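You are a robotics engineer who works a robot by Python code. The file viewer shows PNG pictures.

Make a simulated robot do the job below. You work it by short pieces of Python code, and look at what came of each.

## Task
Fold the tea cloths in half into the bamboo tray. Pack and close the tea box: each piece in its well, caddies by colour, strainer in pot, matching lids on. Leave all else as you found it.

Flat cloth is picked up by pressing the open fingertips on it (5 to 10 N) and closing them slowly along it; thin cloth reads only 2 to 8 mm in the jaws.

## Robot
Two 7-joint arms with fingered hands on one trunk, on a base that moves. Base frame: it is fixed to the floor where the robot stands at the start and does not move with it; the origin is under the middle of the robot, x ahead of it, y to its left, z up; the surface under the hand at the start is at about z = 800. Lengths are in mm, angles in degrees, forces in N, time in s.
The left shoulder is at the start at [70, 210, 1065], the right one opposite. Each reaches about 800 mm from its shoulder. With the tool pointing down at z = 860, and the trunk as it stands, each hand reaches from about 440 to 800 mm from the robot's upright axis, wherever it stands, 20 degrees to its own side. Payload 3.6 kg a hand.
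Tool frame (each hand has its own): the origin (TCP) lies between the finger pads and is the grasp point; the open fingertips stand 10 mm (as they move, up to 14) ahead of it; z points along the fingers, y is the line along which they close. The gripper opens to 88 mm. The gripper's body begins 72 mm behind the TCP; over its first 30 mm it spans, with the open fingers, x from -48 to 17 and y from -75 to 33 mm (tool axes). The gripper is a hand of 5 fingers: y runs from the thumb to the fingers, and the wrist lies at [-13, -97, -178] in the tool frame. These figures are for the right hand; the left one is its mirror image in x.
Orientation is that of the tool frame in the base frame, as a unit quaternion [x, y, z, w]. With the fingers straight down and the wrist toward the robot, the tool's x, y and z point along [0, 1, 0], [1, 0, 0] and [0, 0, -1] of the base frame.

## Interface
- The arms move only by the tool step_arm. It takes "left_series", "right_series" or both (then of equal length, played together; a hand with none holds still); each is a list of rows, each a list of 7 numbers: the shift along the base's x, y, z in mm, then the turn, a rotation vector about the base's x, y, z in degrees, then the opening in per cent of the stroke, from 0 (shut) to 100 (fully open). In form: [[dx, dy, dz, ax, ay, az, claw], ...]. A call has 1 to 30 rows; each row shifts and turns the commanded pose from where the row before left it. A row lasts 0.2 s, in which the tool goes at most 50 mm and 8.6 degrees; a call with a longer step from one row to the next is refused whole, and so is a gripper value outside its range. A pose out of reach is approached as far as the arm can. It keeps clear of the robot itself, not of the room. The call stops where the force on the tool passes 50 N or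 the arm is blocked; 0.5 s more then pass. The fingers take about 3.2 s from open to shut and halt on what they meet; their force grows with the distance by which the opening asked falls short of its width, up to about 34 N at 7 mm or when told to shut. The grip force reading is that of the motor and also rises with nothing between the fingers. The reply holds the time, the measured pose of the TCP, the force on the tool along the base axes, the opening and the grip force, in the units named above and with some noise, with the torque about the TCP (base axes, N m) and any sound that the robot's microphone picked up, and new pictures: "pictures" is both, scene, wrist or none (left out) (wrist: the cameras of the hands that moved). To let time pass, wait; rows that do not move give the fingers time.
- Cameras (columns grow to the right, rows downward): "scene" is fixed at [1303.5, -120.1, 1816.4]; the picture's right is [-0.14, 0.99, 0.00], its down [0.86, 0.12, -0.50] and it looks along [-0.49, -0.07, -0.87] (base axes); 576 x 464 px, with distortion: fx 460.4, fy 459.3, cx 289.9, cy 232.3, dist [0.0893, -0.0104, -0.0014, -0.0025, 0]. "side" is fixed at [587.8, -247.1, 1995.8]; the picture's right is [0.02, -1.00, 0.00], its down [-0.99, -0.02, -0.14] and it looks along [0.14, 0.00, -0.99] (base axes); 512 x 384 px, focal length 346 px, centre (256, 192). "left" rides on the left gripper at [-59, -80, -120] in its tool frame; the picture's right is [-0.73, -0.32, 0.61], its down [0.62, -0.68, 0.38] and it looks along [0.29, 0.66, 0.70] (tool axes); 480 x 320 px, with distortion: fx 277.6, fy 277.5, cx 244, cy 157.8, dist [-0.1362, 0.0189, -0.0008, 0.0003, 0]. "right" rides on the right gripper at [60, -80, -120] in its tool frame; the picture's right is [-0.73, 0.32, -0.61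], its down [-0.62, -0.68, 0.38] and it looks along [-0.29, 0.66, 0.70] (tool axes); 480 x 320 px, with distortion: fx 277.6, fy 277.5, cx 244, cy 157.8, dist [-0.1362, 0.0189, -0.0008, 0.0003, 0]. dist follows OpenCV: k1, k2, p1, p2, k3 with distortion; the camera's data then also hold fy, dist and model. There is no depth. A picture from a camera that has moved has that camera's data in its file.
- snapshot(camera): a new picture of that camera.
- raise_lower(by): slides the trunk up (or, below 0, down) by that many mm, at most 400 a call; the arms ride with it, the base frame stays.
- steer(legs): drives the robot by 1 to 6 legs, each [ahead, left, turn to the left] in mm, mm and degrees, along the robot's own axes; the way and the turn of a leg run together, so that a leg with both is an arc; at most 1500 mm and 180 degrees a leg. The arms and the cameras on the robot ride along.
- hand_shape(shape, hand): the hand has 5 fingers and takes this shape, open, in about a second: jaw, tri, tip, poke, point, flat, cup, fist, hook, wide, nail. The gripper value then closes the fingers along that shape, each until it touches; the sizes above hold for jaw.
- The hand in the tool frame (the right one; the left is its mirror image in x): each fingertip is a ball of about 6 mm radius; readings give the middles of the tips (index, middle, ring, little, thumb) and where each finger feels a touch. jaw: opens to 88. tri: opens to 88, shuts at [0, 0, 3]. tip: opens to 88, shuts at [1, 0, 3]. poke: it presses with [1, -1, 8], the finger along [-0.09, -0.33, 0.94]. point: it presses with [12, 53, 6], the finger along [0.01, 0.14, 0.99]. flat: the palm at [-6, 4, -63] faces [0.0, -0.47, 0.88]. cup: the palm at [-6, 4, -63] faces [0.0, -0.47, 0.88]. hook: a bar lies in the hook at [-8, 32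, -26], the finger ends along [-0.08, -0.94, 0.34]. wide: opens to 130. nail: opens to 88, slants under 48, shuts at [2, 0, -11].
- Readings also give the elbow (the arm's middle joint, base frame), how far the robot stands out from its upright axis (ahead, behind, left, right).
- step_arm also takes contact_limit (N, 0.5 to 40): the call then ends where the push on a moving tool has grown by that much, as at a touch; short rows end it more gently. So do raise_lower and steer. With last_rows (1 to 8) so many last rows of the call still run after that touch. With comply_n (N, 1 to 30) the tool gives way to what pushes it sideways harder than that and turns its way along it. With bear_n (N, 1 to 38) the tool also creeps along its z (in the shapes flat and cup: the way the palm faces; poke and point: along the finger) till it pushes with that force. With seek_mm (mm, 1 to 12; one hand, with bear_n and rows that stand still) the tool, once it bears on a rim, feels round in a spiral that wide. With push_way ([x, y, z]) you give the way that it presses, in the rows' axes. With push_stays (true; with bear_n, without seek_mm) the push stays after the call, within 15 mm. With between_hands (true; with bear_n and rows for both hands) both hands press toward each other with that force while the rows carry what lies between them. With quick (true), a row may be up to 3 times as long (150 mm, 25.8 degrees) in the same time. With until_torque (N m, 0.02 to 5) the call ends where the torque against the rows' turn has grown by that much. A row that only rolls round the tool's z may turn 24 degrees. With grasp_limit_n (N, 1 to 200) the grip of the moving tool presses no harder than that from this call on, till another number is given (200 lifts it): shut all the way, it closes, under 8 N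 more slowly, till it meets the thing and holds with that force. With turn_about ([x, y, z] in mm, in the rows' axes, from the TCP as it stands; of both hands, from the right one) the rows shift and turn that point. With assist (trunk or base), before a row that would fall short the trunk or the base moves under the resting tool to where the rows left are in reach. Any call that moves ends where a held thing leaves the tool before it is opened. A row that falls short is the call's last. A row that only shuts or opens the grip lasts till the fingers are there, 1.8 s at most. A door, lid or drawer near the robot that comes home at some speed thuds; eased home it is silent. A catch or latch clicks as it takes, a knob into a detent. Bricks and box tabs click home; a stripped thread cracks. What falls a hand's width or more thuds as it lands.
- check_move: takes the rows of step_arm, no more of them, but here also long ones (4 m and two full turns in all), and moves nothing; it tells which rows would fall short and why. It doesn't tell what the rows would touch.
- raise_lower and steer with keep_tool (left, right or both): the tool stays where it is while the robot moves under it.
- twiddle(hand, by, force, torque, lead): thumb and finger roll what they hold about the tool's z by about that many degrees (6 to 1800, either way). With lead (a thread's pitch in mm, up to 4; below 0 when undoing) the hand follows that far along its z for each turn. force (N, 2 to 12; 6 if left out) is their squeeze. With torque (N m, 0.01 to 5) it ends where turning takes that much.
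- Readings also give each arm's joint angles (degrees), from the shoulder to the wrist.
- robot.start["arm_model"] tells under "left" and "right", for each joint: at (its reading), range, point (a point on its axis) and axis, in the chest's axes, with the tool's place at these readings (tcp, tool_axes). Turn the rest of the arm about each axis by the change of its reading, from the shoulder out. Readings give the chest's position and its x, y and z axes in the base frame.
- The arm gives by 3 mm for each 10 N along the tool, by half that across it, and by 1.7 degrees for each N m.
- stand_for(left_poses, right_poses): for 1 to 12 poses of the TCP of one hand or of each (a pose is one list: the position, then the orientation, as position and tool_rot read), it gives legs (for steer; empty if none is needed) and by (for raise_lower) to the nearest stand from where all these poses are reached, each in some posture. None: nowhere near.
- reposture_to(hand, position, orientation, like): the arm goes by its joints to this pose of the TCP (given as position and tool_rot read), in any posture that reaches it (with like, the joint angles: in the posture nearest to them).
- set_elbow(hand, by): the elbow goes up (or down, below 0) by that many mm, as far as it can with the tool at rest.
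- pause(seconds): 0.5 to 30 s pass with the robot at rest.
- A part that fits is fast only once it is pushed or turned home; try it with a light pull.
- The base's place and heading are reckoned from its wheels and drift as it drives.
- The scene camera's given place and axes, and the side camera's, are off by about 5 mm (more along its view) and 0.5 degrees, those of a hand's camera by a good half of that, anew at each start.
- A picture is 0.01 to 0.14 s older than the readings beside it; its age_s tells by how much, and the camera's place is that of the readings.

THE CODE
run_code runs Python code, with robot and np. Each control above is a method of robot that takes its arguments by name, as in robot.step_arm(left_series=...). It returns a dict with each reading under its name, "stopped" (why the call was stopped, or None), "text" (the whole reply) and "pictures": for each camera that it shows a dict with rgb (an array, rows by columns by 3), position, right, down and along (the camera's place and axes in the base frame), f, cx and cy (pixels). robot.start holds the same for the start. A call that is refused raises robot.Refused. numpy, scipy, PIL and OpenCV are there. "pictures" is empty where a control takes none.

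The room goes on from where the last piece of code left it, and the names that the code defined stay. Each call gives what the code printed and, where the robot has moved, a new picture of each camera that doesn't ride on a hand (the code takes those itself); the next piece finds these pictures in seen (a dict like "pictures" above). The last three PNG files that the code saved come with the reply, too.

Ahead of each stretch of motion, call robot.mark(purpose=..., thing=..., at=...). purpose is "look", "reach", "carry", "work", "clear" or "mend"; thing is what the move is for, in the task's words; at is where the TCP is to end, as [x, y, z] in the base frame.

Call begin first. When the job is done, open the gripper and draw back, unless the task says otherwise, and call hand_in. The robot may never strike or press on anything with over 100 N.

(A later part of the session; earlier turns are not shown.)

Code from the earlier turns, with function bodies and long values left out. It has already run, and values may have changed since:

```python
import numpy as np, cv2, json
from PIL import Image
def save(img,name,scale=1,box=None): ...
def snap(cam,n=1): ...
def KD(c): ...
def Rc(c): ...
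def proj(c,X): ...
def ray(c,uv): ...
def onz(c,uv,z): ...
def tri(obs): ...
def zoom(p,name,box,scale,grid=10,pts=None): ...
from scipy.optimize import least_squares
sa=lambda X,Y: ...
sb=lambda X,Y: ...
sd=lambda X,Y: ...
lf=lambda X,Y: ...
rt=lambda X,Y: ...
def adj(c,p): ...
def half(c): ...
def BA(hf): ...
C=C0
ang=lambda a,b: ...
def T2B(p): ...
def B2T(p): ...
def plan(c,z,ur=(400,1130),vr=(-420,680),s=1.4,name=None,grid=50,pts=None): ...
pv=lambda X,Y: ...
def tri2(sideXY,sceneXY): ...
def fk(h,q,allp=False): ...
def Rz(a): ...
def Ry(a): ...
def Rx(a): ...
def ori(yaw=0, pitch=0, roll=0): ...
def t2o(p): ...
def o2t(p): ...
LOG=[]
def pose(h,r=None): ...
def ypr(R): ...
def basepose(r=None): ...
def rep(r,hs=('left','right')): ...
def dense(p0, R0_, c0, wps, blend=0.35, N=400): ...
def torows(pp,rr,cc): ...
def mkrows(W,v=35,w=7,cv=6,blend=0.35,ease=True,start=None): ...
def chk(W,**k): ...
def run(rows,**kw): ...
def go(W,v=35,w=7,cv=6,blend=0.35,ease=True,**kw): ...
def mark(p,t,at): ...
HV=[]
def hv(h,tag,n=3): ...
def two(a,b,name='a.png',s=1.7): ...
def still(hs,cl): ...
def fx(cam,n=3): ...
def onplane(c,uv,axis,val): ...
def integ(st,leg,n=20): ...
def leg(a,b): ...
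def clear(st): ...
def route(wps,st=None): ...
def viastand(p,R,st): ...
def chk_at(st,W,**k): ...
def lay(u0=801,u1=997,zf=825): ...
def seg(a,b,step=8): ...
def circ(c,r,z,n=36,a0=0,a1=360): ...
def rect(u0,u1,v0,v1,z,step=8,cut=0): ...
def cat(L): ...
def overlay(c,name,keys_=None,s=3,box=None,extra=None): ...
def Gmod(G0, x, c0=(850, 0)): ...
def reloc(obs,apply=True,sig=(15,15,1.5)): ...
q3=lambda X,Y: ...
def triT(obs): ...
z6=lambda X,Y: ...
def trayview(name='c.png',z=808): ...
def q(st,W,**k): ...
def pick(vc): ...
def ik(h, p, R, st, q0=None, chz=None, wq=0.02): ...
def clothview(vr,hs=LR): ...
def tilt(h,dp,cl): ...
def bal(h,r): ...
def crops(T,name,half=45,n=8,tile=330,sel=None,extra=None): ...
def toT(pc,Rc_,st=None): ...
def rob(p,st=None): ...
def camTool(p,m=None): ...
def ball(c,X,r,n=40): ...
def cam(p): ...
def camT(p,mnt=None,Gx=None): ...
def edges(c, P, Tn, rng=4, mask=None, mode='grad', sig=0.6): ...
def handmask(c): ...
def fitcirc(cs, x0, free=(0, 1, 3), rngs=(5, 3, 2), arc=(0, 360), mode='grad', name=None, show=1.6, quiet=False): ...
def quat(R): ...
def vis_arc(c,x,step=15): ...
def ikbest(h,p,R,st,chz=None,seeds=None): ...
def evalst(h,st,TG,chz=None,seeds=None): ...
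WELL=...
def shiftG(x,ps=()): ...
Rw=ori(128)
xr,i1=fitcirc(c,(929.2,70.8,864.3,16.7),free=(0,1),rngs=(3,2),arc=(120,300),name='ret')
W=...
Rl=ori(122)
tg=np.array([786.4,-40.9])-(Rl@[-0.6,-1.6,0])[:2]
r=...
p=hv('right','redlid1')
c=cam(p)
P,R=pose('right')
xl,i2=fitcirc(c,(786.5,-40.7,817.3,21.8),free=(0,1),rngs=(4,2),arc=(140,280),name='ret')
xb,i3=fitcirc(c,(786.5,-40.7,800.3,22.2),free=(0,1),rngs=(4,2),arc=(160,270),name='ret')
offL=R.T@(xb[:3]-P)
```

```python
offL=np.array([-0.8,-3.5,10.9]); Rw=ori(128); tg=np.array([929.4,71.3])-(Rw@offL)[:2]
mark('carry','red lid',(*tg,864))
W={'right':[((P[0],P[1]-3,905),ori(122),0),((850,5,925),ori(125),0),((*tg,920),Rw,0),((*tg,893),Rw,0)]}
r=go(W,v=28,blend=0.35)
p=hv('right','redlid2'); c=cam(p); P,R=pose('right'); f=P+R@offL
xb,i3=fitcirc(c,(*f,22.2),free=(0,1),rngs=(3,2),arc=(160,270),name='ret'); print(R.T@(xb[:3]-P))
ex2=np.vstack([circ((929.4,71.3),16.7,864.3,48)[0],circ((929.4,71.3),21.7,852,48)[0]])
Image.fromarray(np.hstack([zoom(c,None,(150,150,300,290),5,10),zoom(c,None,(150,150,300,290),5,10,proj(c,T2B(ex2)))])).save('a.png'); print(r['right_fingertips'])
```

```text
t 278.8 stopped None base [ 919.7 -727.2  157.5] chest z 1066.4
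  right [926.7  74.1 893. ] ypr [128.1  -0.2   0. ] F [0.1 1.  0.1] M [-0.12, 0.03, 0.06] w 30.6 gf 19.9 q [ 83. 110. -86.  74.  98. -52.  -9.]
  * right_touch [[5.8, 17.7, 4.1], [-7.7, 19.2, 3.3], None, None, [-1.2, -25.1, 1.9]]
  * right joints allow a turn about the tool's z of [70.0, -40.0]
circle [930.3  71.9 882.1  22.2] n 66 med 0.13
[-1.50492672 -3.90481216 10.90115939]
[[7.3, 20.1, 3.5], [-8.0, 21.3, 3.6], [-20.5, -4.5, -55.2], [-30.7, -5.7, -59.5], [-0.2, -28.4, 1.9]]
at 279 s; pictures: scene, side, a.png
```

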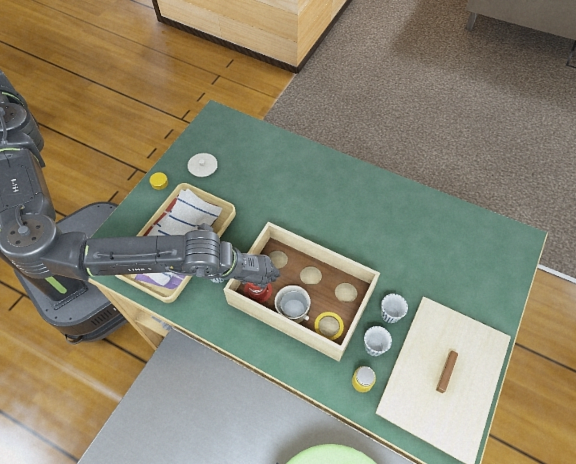

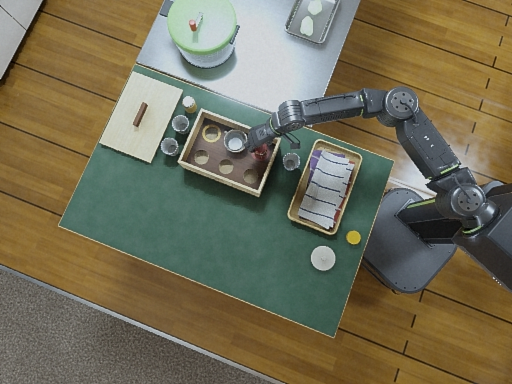

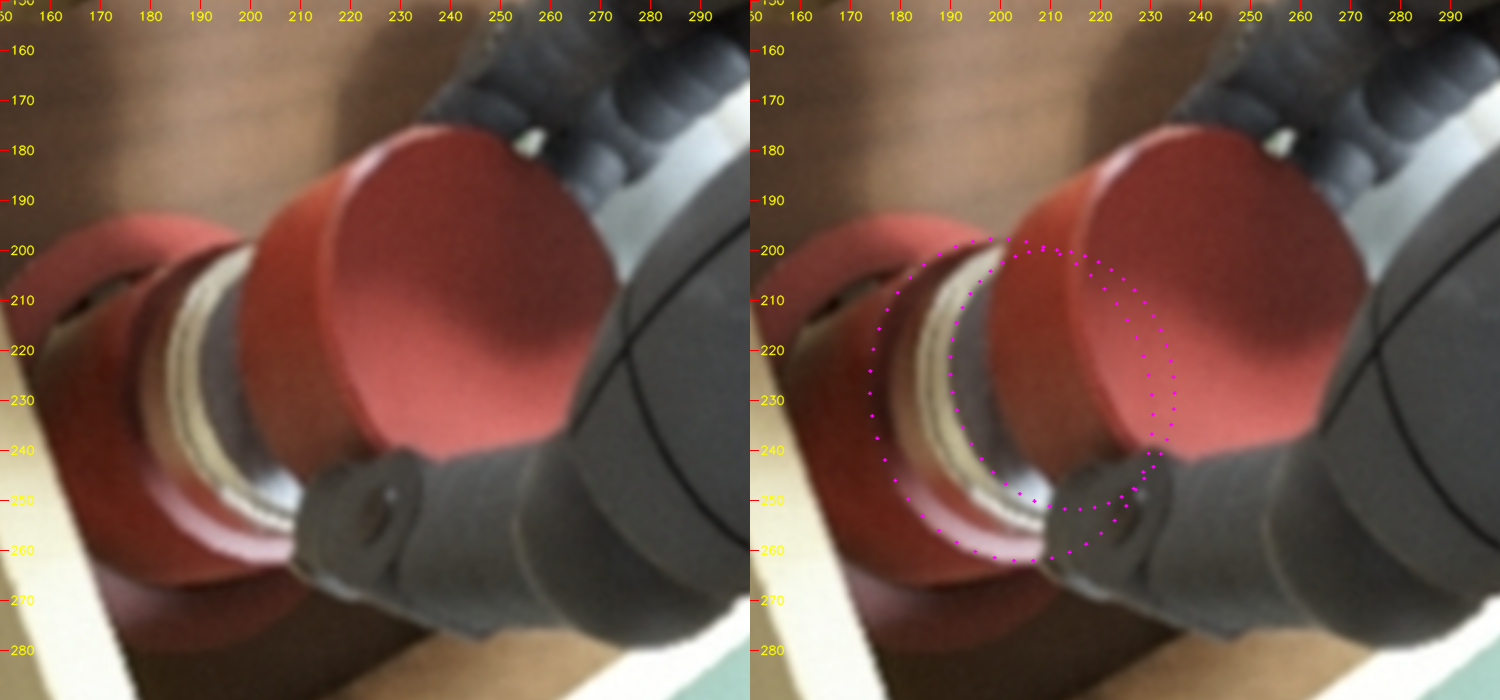

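```python
tg=P[:2]+np.array([-0.6,-0.5])
mark('work','red lid',(*tg,862))
r=go({'right':[((*tg,882),Rw,0),((*tg,858),Rw,0)]},v=4,contact_limit=5)
p=hv('right','redlid3'); c=cam(p); zoom(c,'a.png',(150,150,300,290),5,10); print(r['right_fingertips'])
```

```text
t 281.5 stopped stopped in row 11 (right hand): the force on the tool changed by as much as was asked; the commanded pose now lies on the row's line, as far along as the tool got base [ 919.7 -727.2  157.5] chest z 1066.4
  right [926.2  73.5 864.8] ypr [128.1   0.3  -0.2] F [-0.8  0.5  1. ] M [-0.01, -0.1, -0.04] w 29.9 gf 19.6 q [ 83. 110. -91.  75. 100. -46.  -9.]
  * right_touch [[7.8, 17.5, 2.7], [-6.1, 18.3, 3.5], None, None, [-1.2, -24.9, 1.6]]
  * right joints allow a turn about the tool's z of [80.0, -50.0]
  * stopped in row 11 (right hand) the force on the tool changed by as much as was asked; the commanded pose now lies on the row's line, as far along as the tool got
[[8.0, 20.0, 3.3], [-7.3, 21.3, 2.3], [-21.1, -4.1, -55.6], [-30.7, -5.7, -59.5], [-0.8, -29.3, 0.9]]
at 281 s; pictures: scene, side, a.png
```

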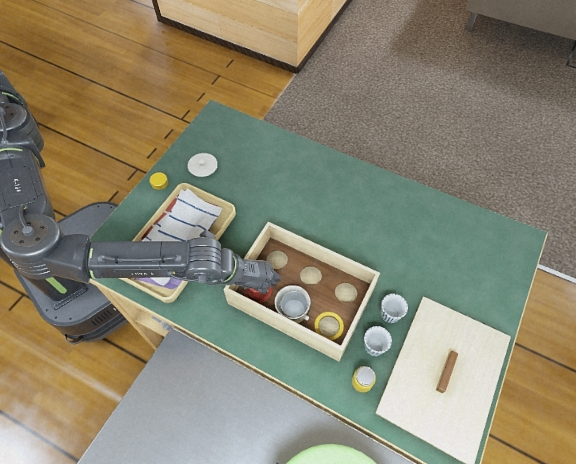

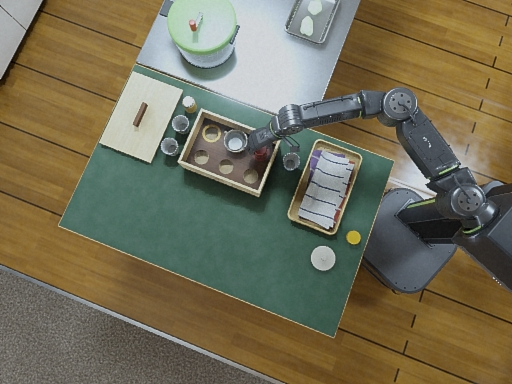

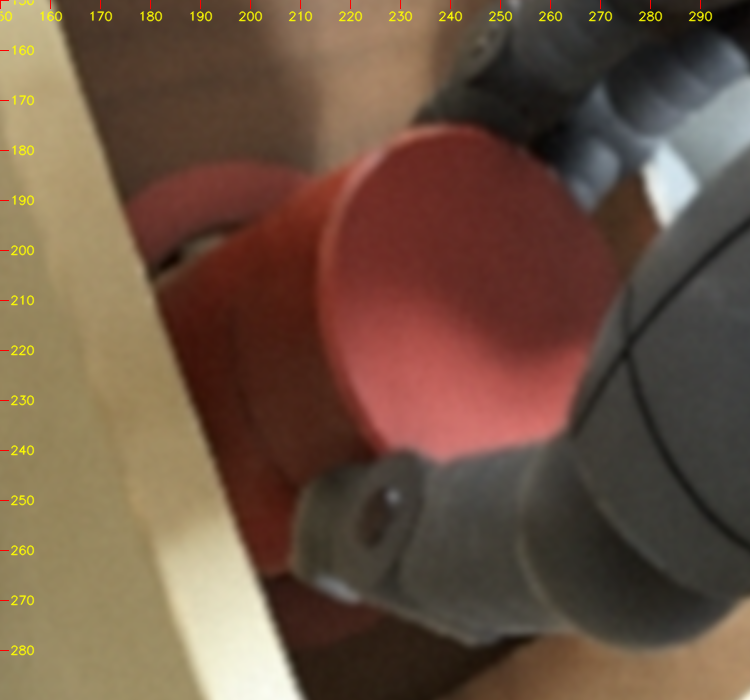

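```python
mark('work','red lid',(*tg,861))
r=run(still(['right'],[0]*10),bear_n=24,grasp_limit_n=30)
p=hv('right','redlid4'); c=cam(p); zoom(c,'a.png',(150,150,300,290),5,10); print(r['right_fingertips'])
```

```text
t 283.6 stopped None base [ 919.6 -727.2  157.5] chest z 1066.6
  right [924.7  71.9 858.6] ypr [128.1   0.6  -0.3] F [-1.   0.5 19.6] M [-0.15, -0.01, 0.06] w 28.7 gf 30.2 q [ 83. 110. -93.  74. 101. -44. -10.]
  * left_mean force [0.04, -0.19, -0.33]
  * right_mean force [-0.87, 1.63, 15.72]
  * right_touch [[7.2, 15.8, 3.7], [-8.0, 18.0, 0.9], None, None, [-0.2, -25.7, 3.1]]
  * right joints allow a turn about the tool's z of [80.0, -50.0]
[[7.4, 17.8, 3.1], [-8.3, 20.8, 1.6], [-21.1, -4.1, -55.6], [-30.7, -5.7, -59.5], [-1.5, -28.6, 1.8]]
at 284 s; pictures: scene, side, a.png
```

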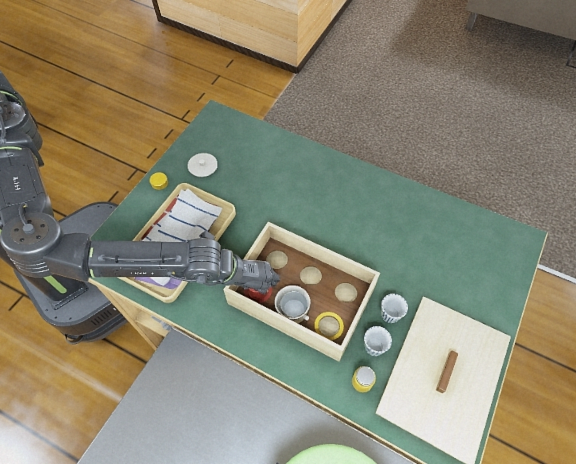

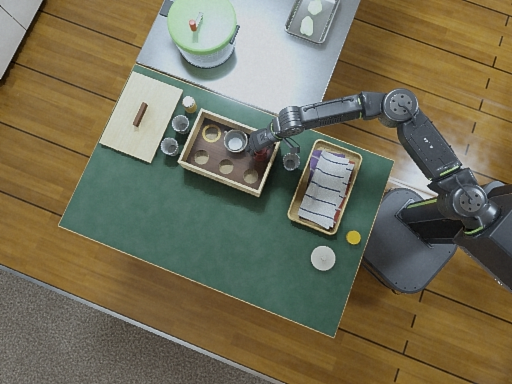

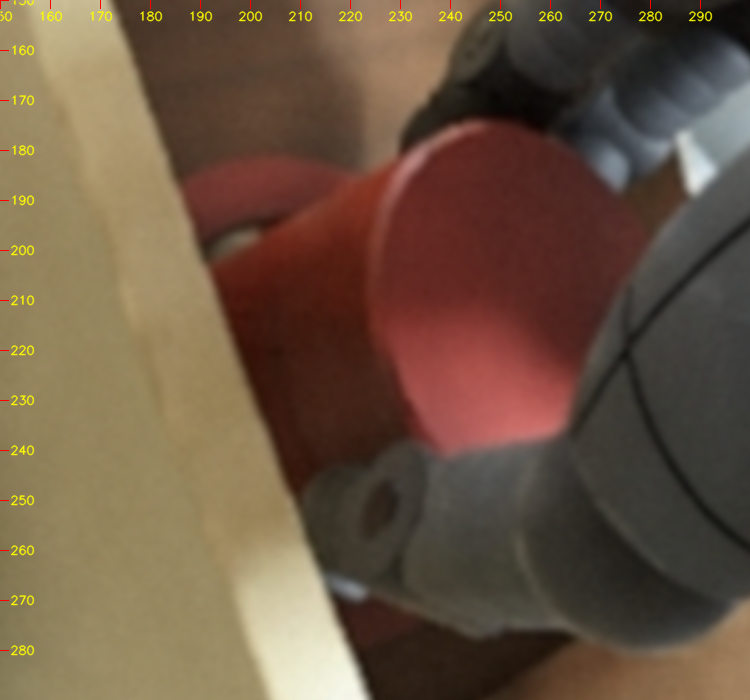

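```python
print([k for k in r if 'sound' in k or 'heard' in k]); print([l for l in r['text'].split('\n') if not l.startswith('left')])
ims=[]
for pp,z in ((HV[-3],899),(HV[-2],871),(HV[-1],871)):
    c=cam(pp)
    x,im=fitcirc(c,(929.6,71.5,z,21.9),free=(0,1,2),rngs=(4,2,2),arc=(60,270),name='ret'); ims+=im
    x=fitcirc(c,(929.6,71.5,z,21.9),free=(0,1),rngs=(4,2,2),arc=(60,270))
Image.fromarray(np.hstack(ims)).save('a.png')
```

```text
[]
['clock: 283.6', 'right_position: [894.3, -279.3, 858.6]', 'right_tool_rot: [-0.156, 0.988, 0.006, 0.002]', 'right_contact_force: [-0.8, 0.8, 19.6]', 'right_mean force: [-0.87, 1.63, 15.72]', 'right_torque: [-0.15, -0.01, 0.06]', 'right_gripper_width: 28.7', 'right_gripper_force: 30.2', 'right_shape: tri', 'right_fingertips: [[7.4, 17.8, 3.1], [-8.3, 20.8, 1.6], [-21.1, -4.1, -55.6], [-30.7, -5.7, -59.5], [-1.5, -28.6, 1.8]]', 'right_touch: [[7.2, 15.8, 3.7], [-8.0, 18.0, 0.9], -, -, [-0.2, -25.7, 3.1]]', 'right_joint angles: [83.1, 109.6, -93.1, 74.0, 100.7, -44.1, -9.7]', 'right_elbow: [966.0, -656.0, 1074.0]', "right joints allow a turn about the tool's z of: [80.0, -50.0]", 'trunk travel left (down, up): [-602.0, 338.0]', 'robot x, y, heading: [614.3, -1027.8, 137.4]', 'stands out: [490.0, 270.0, 580.0, 790.0]', 'chest position: [614.0, -1028.6, 1066.6]', 'chest axes: [[-0.7337, 0.6795, 0.0002], [-0.6795, -0.7337, -0.0031], [-0.002, -0.0024, 1.0]]']
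circle [929.4  72.3 898.4  21.9] n 24 med 0.04
circle [929.4  71.9 899.   21.9] n 24 med 0.02
circle [927.8  89.  845.2  21.9] n 28 med 0.27
circle [931.1  70.3 871.   21.9] n 26 med 0.55
circle [-3.10827849e+07  4.51804771e+08 -5.82161415e+08  2.19000000e+01] n 59 med 0.11
circle [930.5  71.8 871.   21.9] n 13 med 0.02
at 284 s; pictures: a.png
```

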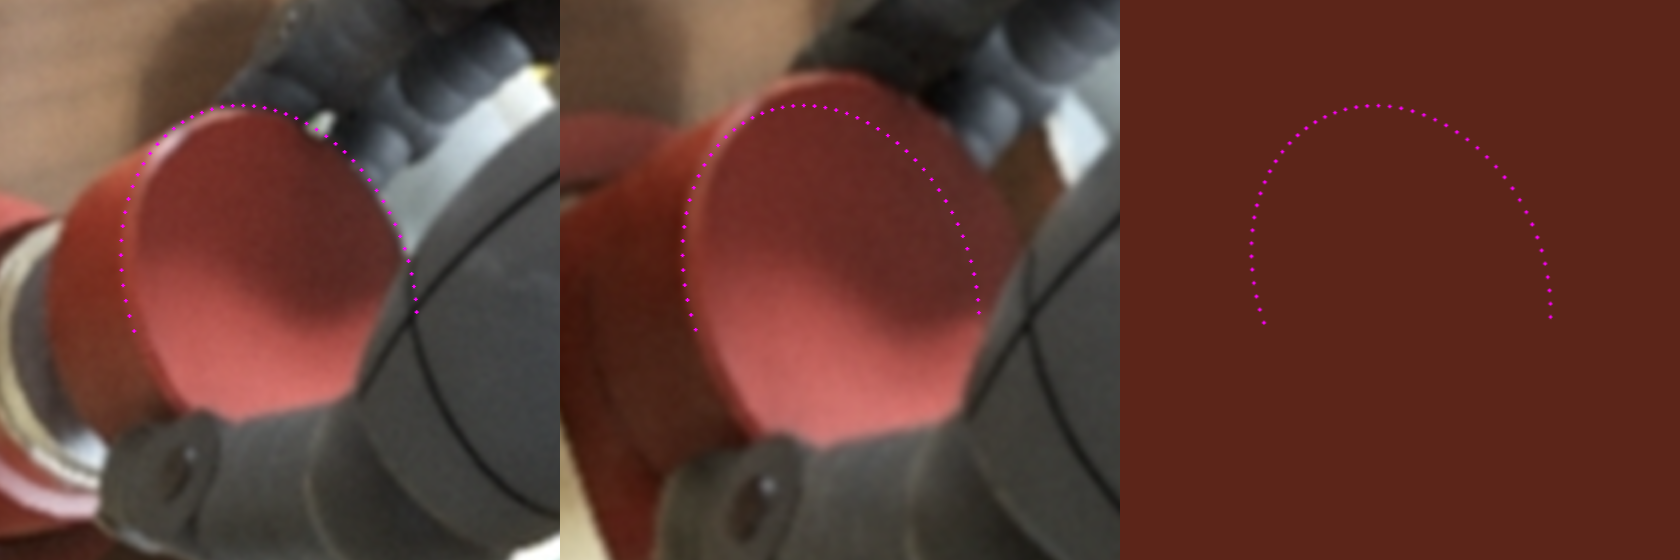

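```python
P,R=pose('right')
mark('work','red lid',(929.6,71.3,878))
r=run(still(['right'],[60]),grasp_limit_n=12)
tg=np.array([929.6,71.3])-(Rw@[0,0.5,0])[:2]
r=go({'right':[((P[0],P[1],886),Rw,60),((*tg,890),Rw,40)]},v=12,cv=7,blend=0.2)
r=run(still(['right'],[0]))
p=hv('right','redlid5'); c=cam(p); print(r['right_fingertips'])
x,im=fitcirc(c,(929.6,71.5,871,21.9),free=(0,1),rngs=(3,2,2),arc=(120,290),name='ret')
Image.fromarray(np.hstack([cv2.resize(zoom(c,None,(140,150,290,300),4,10),(560,560))]+im)).save('a.png')
```

```text
t 286.8 stopped None base [ 919.7 -727.2  157.5] chest z 1066.4
  right [925.2  75.1 859.5] ypr [128.1   0.6  -0.3] F [-0.8  0.2 -0.2] M [-0.05, -0.09, -0.03] w 52.5 gf 0.1 q [ 83. 110. -92.  74. 100. -45.  -9.]
  * left_mean force [-0.08, -0.17, -0.11]
  * right_mean force [-0.57, 0.39, -0.11]
  * right joints allow a turn about the tool's z of [80.0, -50.0]
t 289.3 stopped None base [ 919.6 -727.2  157.5] chest z 1066.5
  right [930.6  69.4 879.6] ypr [ 1.281e+02 -2.000e-01 -1.000e-01] F [-1.6  1.3  3.3] M [0.06, 0.05, -0.01] w 33.0 gf 3.0 q [ 82. 111. -88.  75.  99. -49.  -9.]
  * right_touch [[6.2, 20.9, 8.2], [-4.8, 23.0, 9.2], None, None, [-2.5, -20.5, 8.5]]
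  * right joints allow a turn about the tool's z of [70.0, -40.0]
t 290.1 stopped None base [ 919.6 -727.2  157.5] chest z 1066.5
  right [930.7  69.1 879.9] ypr [ 1.282e+02 -2.000e-01 -1.000e-01] F [-2.   0.8  3.7] M [0.03, 0.02, 0.02] w 30.8 gf 11.9 q [ 82. 111. -88.  75.  99. -49.  -9.]
  * left_mean force [-0.14, -0.16, -0.04]
  * right_mean force [-1.33, 1.79, 3.6]
  * right_touch [[5.0, 20.6, 9.0], [-5.3, 23.1, 8.9], None, None, [-3.9, -20.7, 9.7]]
  * right joints allow a turn about the tool's z of [70.0, -40.0]
[[6.1, 20.7, 2.0], [-7.8, 24.0, 2.5], [-21.5, -4.2, -53.7], [-31.4, -4.8, -57.7], [0.3, -19.4, 2.2]]
circle [931.2  72.2 871.   21.9] n 34 med 0.5
at 290 s; pictures: scene, side, a.png
```

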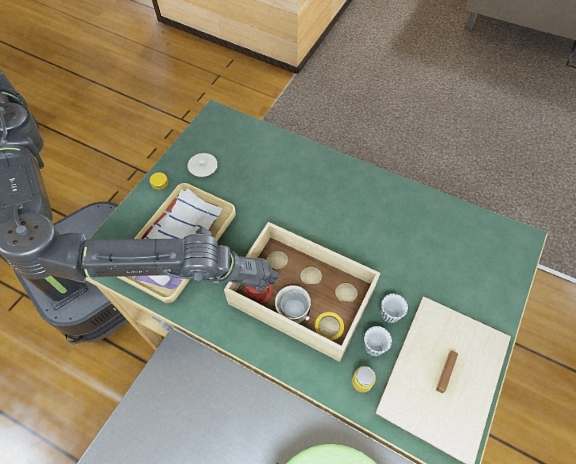

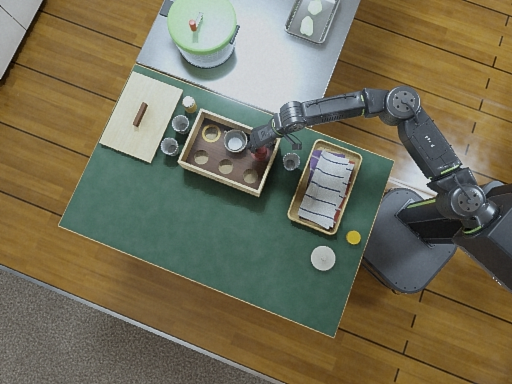

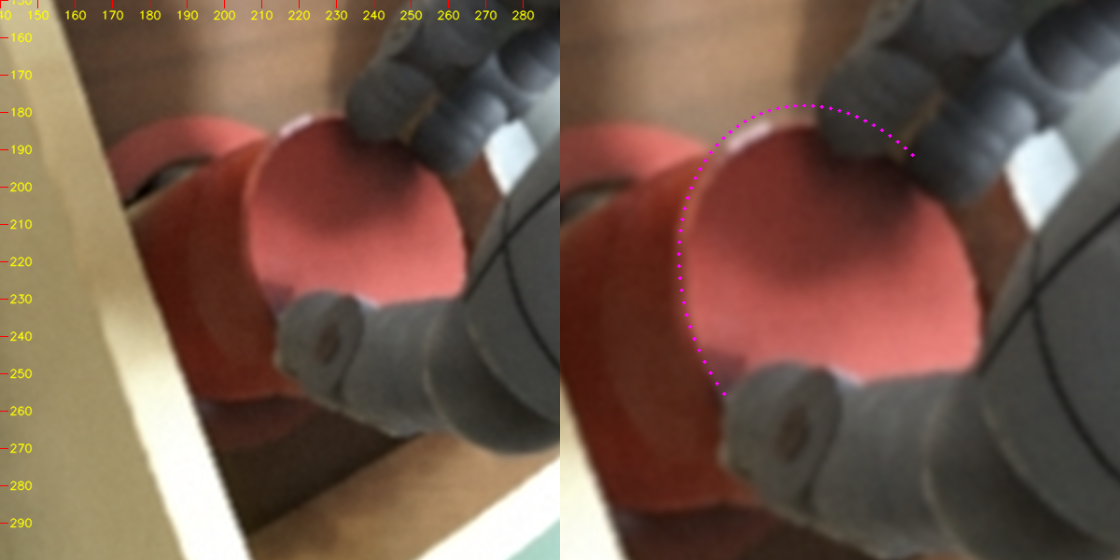

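```python
print(LOG[-2]['text'].split('\n')[-3:])
P,R=pose('right')
mark('work','red lid',(929.6,71.3,878))
r=go({'right':[((*tg,886),Rw,30)]},v=6,cv=40)
r=run(still(['right'],[0]))
print(r['right_fingertips'])
```

```text
['stands out: [490.0, 270.0, 580.0, 790.0]', 'chest position: [615.4, -1025.4, 1066.5]', 'chest axes: [[-0.7338, 0.6794, -0.001], [-0.6794, -0.7338, 0.0001], [-0.0007, 0.0007, 1.0]]']
t 291.0 stopped None base [ 919.7 -727.2  157.5] chest z 1066.4
  right [930.3  71.4 884. ] ypr [127.6  -0.2   0.4] F [-0.5  0.4 -1.2] M [0.0, 0.02, -0.02] w 29.9 gf 11.6 q [ 82. 111. -87.  75. 100. -50.  -9.]
  * right_touch [[4.0, 21.9, 9.3], [-4.8, 22.6, 10.0], None, None, [-3.8, -20.4, 9.3]]
  * right joints allow a turn about the tool's z of [70.0, -40.0]
t 291.3 stopped None base [ 919.7 -727.2  157.5] chest z 1066.4
  right [930.3  71.6 883.9] ypr [127.7  -0.3   0.4] F [-0.3  0.2 -1.2] M [0.02, 0.02, -0.02] w 29.9 gf 11.7 q [ 82. 111. -87.  75. 100. -50.  -9.]
  * left_mean force [-0.26, -0.17, -0.25]
  * right_mean force [-0.21, 0.5, -1.08]
  * right_touch [[3.2, 21.8, 9.2], [-4.3, 22.4, 10.1], None, None, [-4.5, -21.4, 8.5]]
  * right joints allow a turn about the tool's z of [70.0, -40.0]
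[[6.9, 20.1, 3.5], [-7.6, 23.7, 4.8], [-21.4, -4.1, -54.6], [-30.9, -5.5, -58.9], [0.3, -19.4, 2.2]]
at 291 s; pictures: scene, side
```

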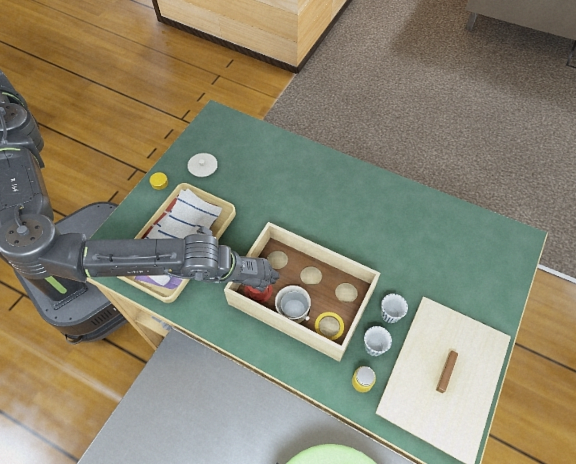

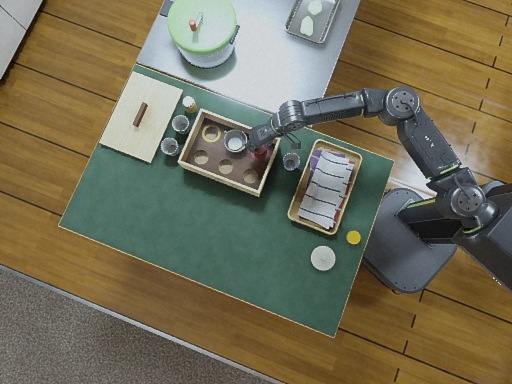

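```python
p=hv('right','redlid6'); c=cam(p); c5=cam(HV[-2])
def exl(z): return np.vstack([circ((929.6,71.5),21.9,z,60)[0],circ((929.6,71.5),22.2,z-17,60)[0],circ(WELL['red'],32.5,828,60)[0]])
Image.fromarray(np.vstack([np.hstack([zoom(c5,None,(150,160,290,280),5,10),zoom(c,None,(150,160,290,280),5,10)]),np.hstack([zoom(c5,None,(150,160,290,280),5,10,proj(c5,T2B(exl(871)))),zoom(c,None,(150,160,290,280),5,10,proj(c,T2B(exl(871))))])])).save('a.png')
```

```text
at 291 s; pictures: a.png
```

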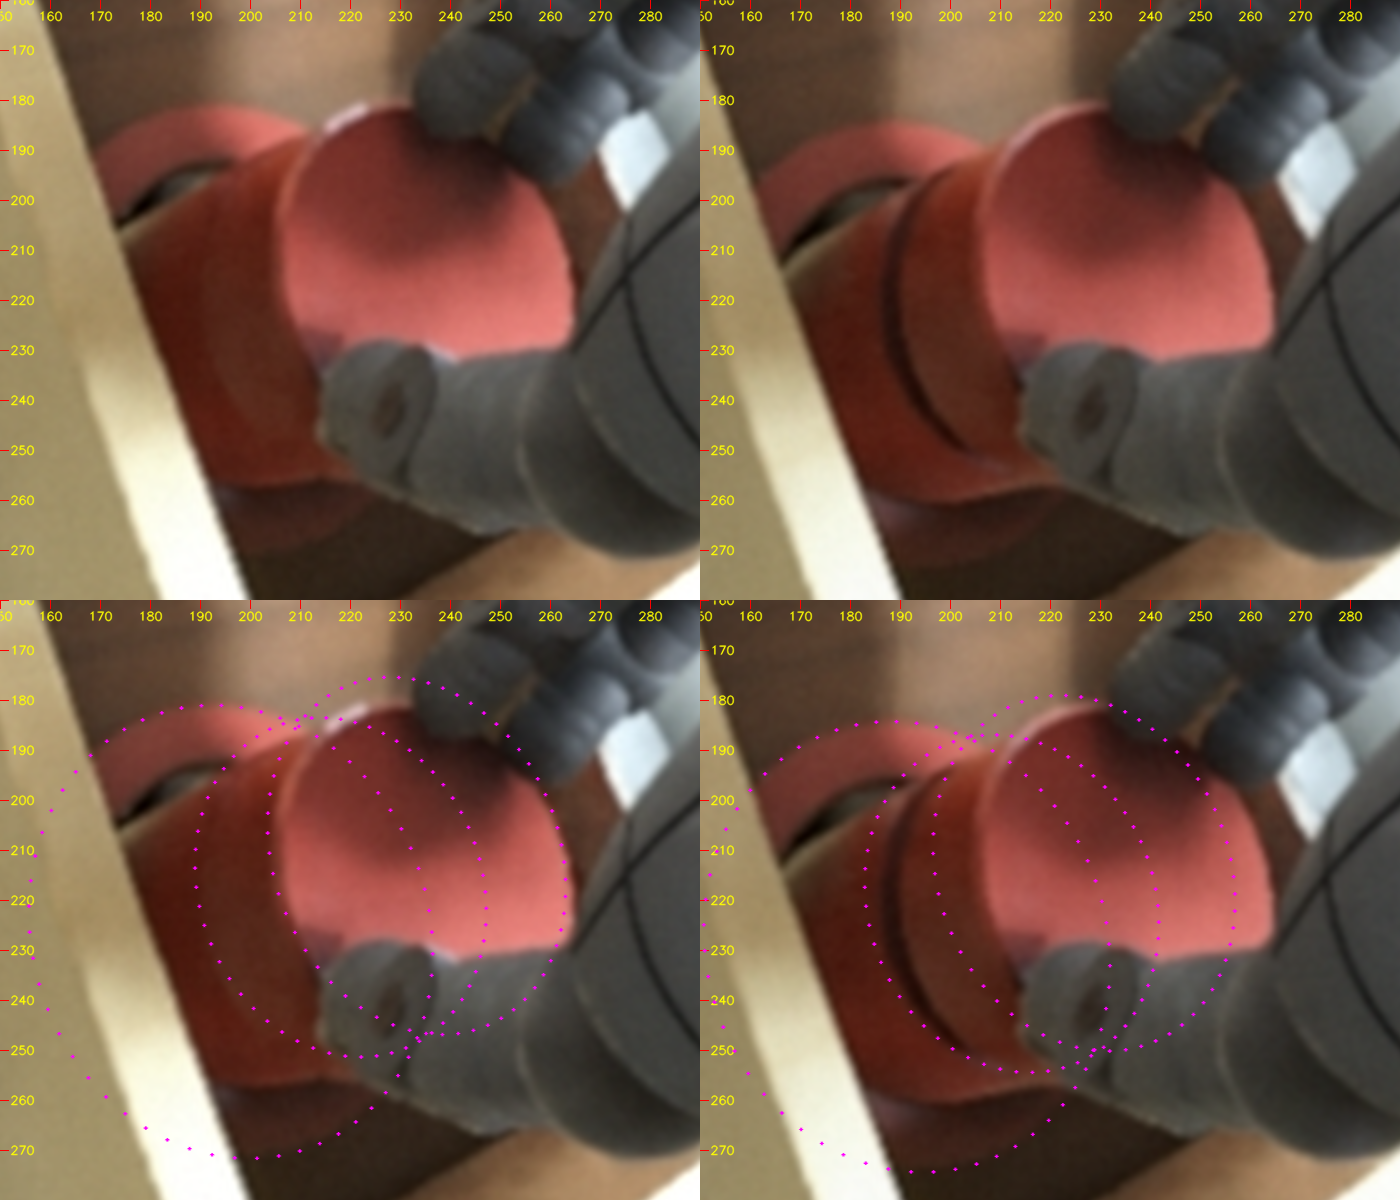

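```python
P,R=pose('right')
mark('mend','red lid',(*tg,890))
r=go({'right':[((P[0]-0.6,P[1]+0.8,880.5),Rw,0)]},v=4)
r=run(still(['right'],[52]))
r=go({'right':[((*tg,892),Rw,52)]},v=8)
P,R=pose('right')
if P[2]>888:
    r=run(still(['right'],[0]))
p=hv('right','redlid7'); c=cam(p); print(r['right_fingertips'])
Image.fromarray(np.hstack([zoom(c,None,(140,160,280,290),5,10),zoom(c,None,(140,160,280,290),5,10,proj(c,T2B(exl(871))))])).save('a.png')
```

```text
t 292.0 stopped None base [ 919.7 -727.2  157.5] chest z 1066.5
  right [930.1  71.6 880.4] ypr [ 1.282e+02  1.000e-01 -2.000e-01] F [-0.4 -0.8  0.3] M [0.03, -0.05, -0.02] w 29.9 gf 8.2 q [ 82. 111. -88.  75.  99. -49.  -9.]
  * right_touch [[4.6, 21.0, 9.2], [-4.6, 23.0, 10.6], None, None, [-4.0, -20.7, 8.9]]
  * right joints allow a turn about the tool's z of [70.0, -40.0]
t 293.0 stopped None base [ 919.7 -727.2  157.5] chest z 1066.4
  right [930.   71.8 880.3] ypr [ 1.282e+02  1.000e-01 -2.000e-01] F [-0.2 -0.6  0.3] M [0.04, -0.06, -0.03] w 44.9 gf 0.0 q [ 82. 111. -88.  75.  99. -49.  -9.]
  * left_mean force [-0.29, -0.22, -0.26]
  * right_mean force [-0.25, -0.51, 0.33]
  * right joints allow a turn about the tool's z of [70.0, -40.0]
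t 293.8 stopped None base [ 919.7 -727.2  157.5] chest z 1066.4
  right [929.5  70.7 891.9] ypr [ 1.281e+02  1.000e-01 -2.000e-01] F [-0.3  0.3 -0.6] M [-0.01, 0.0, -0.01] w 45.2 gf 0.0 q [ 82. 111. -86.  75.  99. -51.  -8.]
  * right joints allow a turn about the tool's z of [70.0, -40.0]
t 296.5 stopped None base [ 919.7 -727.2  157.5] chest z 1066.4
  right [929.3  70.7 891.9] ypr [ 1.282e+02  1.000e-01 -2.000e-01] F [-0.1  0.6 -0.8] M [-0.02, 0.03, 0.01] w 0.0 gf 3.6 q [ 82. 111. -86.  75.  99. -51.  -8.]
  * left_mean force [-0.28, -0.2, -0.26]
  * right_mean force [-0.01, 0.58, -0.69]
  * right joints allow a turn about the tool's z of [70.0, -40.0]
[[7.9, 1.1, 3.5], [-6.6, 1.7, 3.3], [-20.9, -5.7, -48.1], [-31.6, -6.9, -53.4], [0.1, -6.3, 2.8]]
at 296 s; pictures: scene, side, a.png
```

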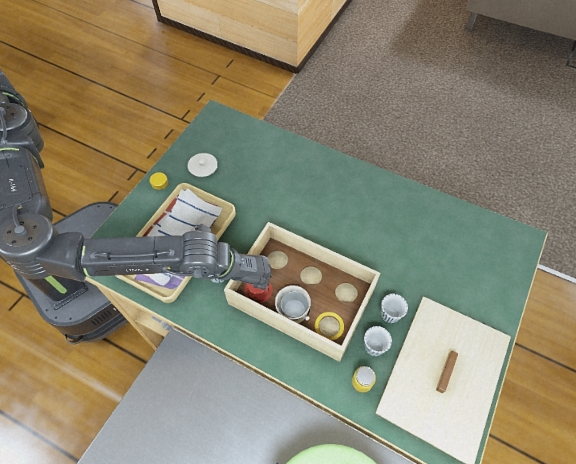

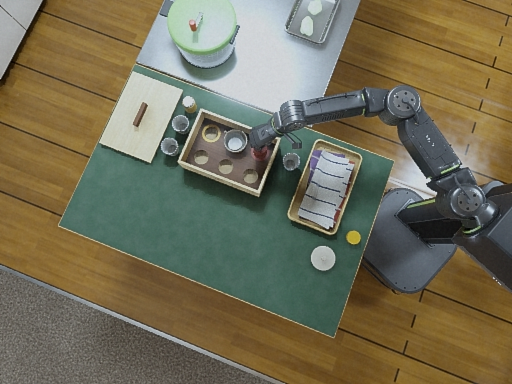

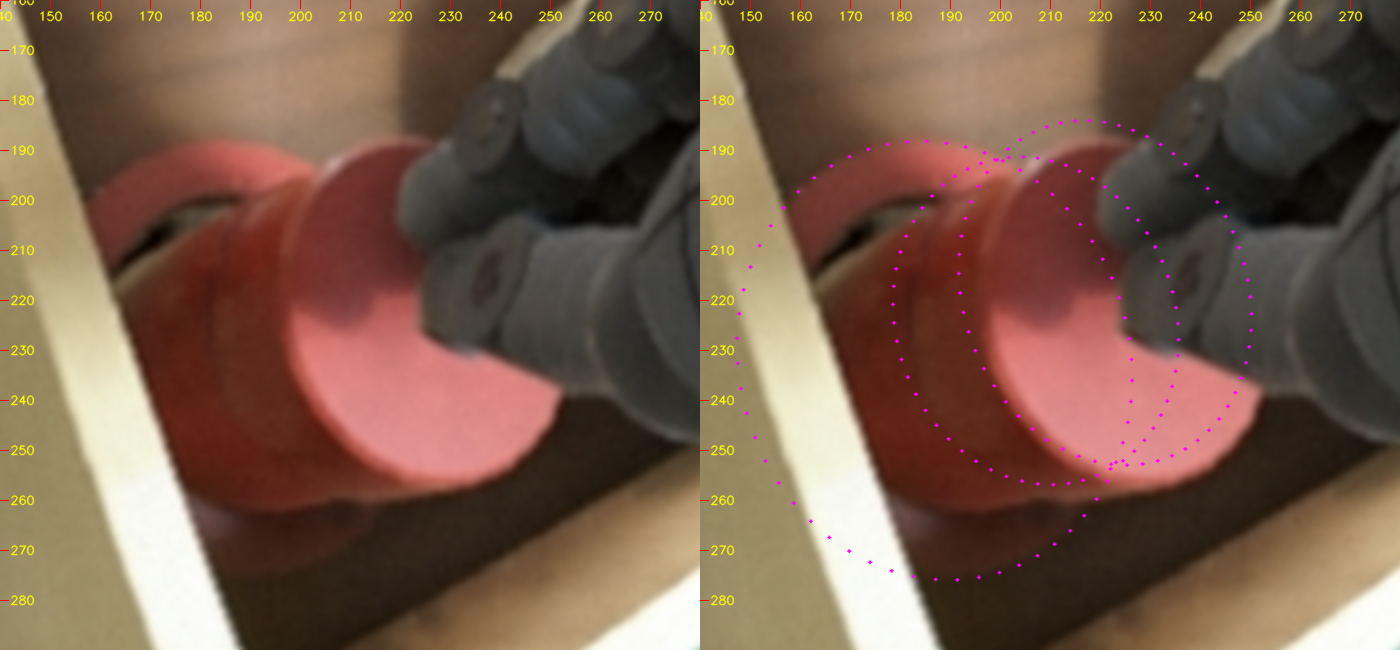

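```python
def fitpts(c,pts,z,r=None):
    X=onplane(c,np.array(pts,float),2,z)[:,:2]
    s=least_squares(lambda x:np.linalg.norm(X-x[:2],axis=1)-(x[2] if r is None else r),np.r_[X.mean(0),22.])
    return s.x.round(1),np.abs(s.fun).max().round(2)
c=cam(p)
top=[(213,188.6),(205,193.5),(199,203),(197,215),(198.5,229),(203.5,241),(213,252),(224,257),(236,256.5),(245,251),(251,241)]
for z in (869,871,873,875): print(z,fitpts(c,top,z))
bot=[(187,203),(183.5,211),(182,221),(183,233),(187.5,245),(194,253)]
for z in (852,854,856): print(z,fitpts(c,bot,z,22.2))
zoom(c,'a.png',(150,175,265,280),10,5,np.array(top+bot,float))
s=fx('scene',5); d=fx('side',5)
a=proj(s,T2B((929,71,860)))[0]; b=proj(d,T2B((929,71,860)))[0]
Image.fromarray(np.hstack([zoom(s,None,(a[0]-25,a[1]-25,a[0]+25,a[1]+25),12,0),zoom(d,None,(b[0]-25,b[1]-25,b[0]+25,b[1]+25),12,0)])).save('b.png')
```

```text
869 (array([932.8,  75.2,  22.5]), np.float64(0.58))
871 (array([932.8,  73.7,  22.1]), np.float64(0.57))
873 (array([932.8,  72.2,  21.8]), np.float64(0.57))
875 (array([932.7,  70.6,  21.5]), np.float64(0.56))
852 (array([931.9,  73.6,  22. ]), np.float64(0.64))
854 (array([932. ,  72.6,  22. ]), np.float64(0.57))
856 (array([932.1,  71.5,  22. ]), np.float64(0.51))
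at 296 s; pictures: a.png, b.png
```

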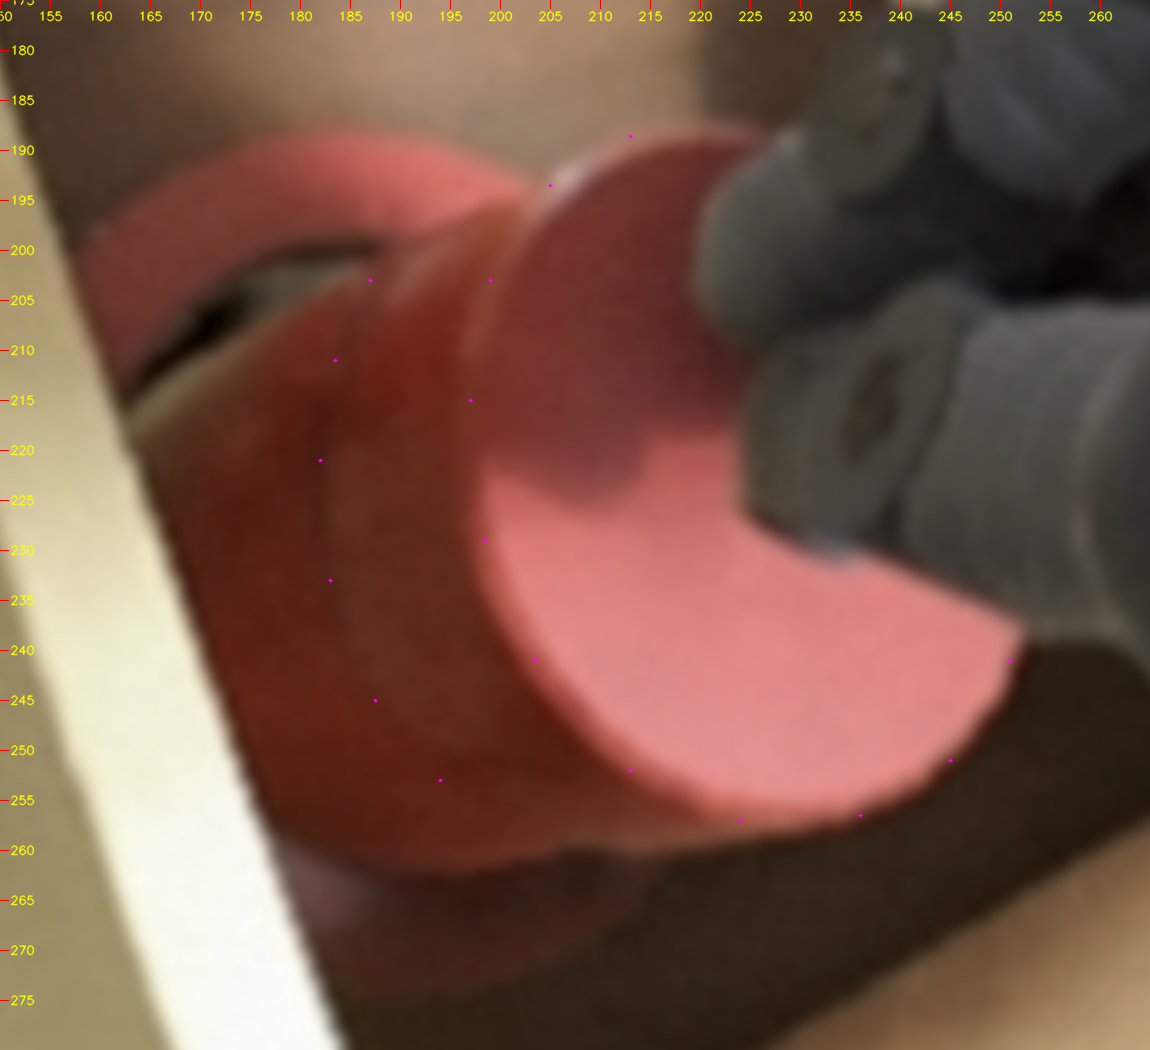

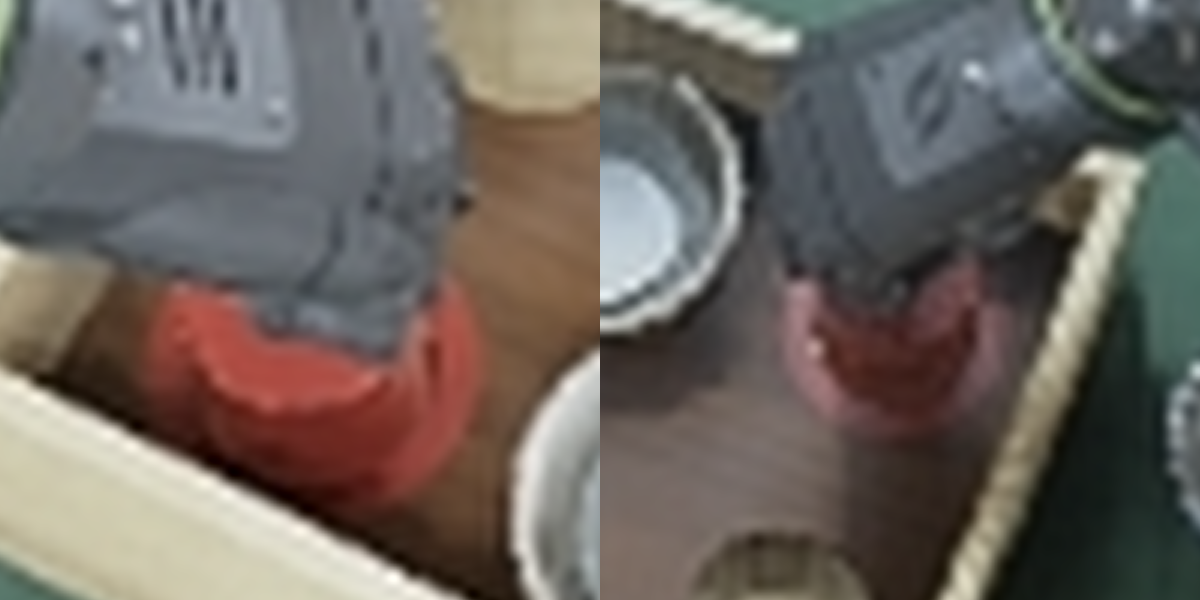

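```python
tg=np.array([932.2,72.8])-(Rw@[0.5,-1.2,0])[:2]
mark('work','red lid',(*tg,878))
r=go({'right':[((*tg,885),Rw,0),((*tg,874),Rw,0)]},v=4,contact_limit=4)
print(r['right_fingertips'])
r=run(still(['right'],[0]*15),bear_n=36)
p=hv('right','redlid8'); c=cam(p); print(r['right_fingertips'])
Image.fromarray(np.hstack([zoom(c,None,(150,150,290,280),5,10),zoom(c,None,(150,150,290,280),5,10,proj(c,T2B(exl(871))))])).save('a.png')
```

```text
t 298.2 stopped stopped in row 6 (right hand): the force on the tool changed by as much as was asked; the commanded pose now lies on the row's line, as far along as the tool got base [ 919.7 -727.2  157.5] chest z 1066.4
  right [931.9  74.4 881.3] ypr [1.277e+02 1.000e-01 3.000e-01] F [-0.1 -0.3  0.3] M [0.02, -0.03, -0.02] w 0.0 gf 12.5 q [ 82. 111. -88.  74. 100. -49. -10.]
  * right joints allow a turn about the tool's z of [70.0, -40.0]
  * stopped in row 6 (right hand) the force on the tool changed by as much as was asked; the commanded pose now lies on the row's line, as far along as the tool got
[[9.2, 0.5, 3.3], [-10.8, -1.2, 1.8], [-21.4, -5.2, -53.2], [-31.1, -6.1, -56.5], [-0.7, -1.4, 0.5]]
t 301.5 stopped None base [ 919.7 -727.2  157.5] chest z 1066.6
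  right [929.8  71.5 879.4] ypr [127.5   1.1   0.6] F [-2.   0.5 35.2] M [-0.09, 0.09, 0.0] w 0.0 gf 12.0 q [ 82. 110. -90.  73. 102. -47. -10.]
  * left_mean force [0.17, 0.0, -0.19]
  * right_mean force [-0.79, 2.49, 29.52]
  * right_touch [[2.8, -0.6, 3.8], None, None, None, None]
  * right joints allow a turn about the tool's z of [80.0, -40.0]
[[5.4, -3.2, 2.2], [-10.8, -2.0, 1.3], [-20.9, -4.3, -55.1], [-30.5, -4.9, -58.7], [-0.5, 1.4, 0.1]]
at 302 s; pictures: scene, side, a.png
```

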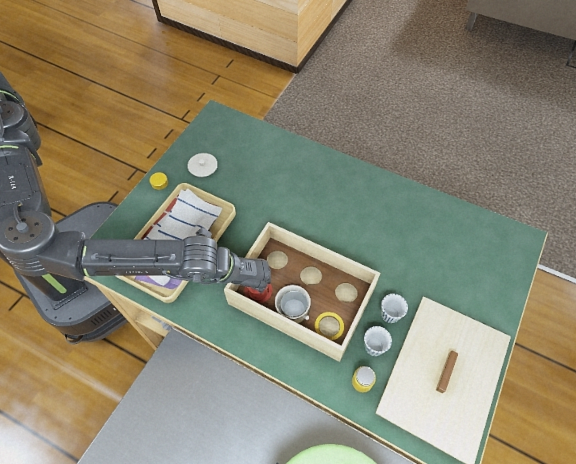

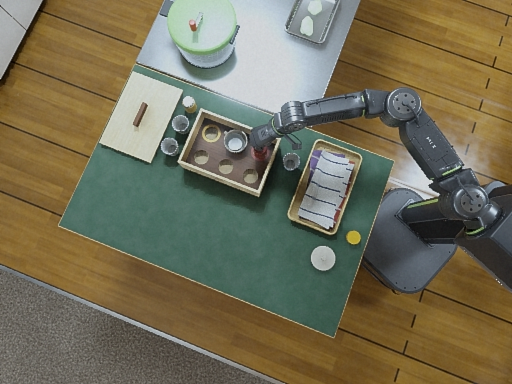

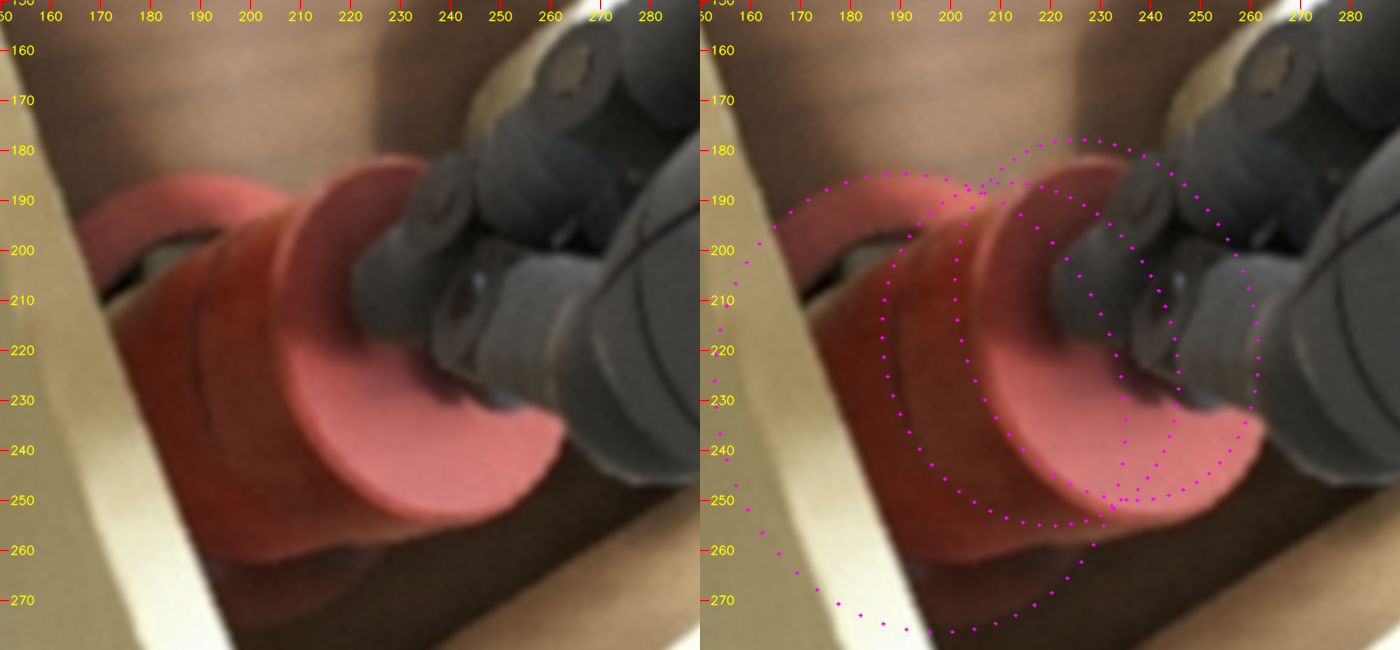

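```python
tags={h_['tag']:h_ for h_ in HV}
ims=[]
for t,b in [('redcad1',(215,165,290,245)),('redcad2',(215,165,290,245)),('redcad3',(215,165,290,245)),('redcad4',(215,165,290,245)),('redlid2',(165,190,240,270)),('redcad0',(165,190,240,270))]:
    a=zoom(cam(tags[t]),None,b,7,0); a=(255*(a/255.)**0.7).astype(np.uint8); ims.append(a)
Image.fromarray(np.vstack([np.hstack(ims[:3]),np.hstack(ims[3:])])).save('a.png')
ims=[]
for T in [(997,365,848),(1030,167,848),(787,-40,810),(772,-329,810)]:
    row=[]
    for c in (C['scene'],C['side']):
        a=proj(c,T2B(T))[0]; row.append(cv2.resize(zoom(c,None,(a[0]-18,a[1]-18,a[0]+18,a[1]+18),11,0),(396,396)))
    ims.append(np.vstack(row))
Image.fromarray(np.hstack(ims)).save('b.png')
crops(np.array([997,365,848.]),'c.png',half=35,n=10)
```

```text
at 302 s; pictures: a.png, b.png, c.png
```

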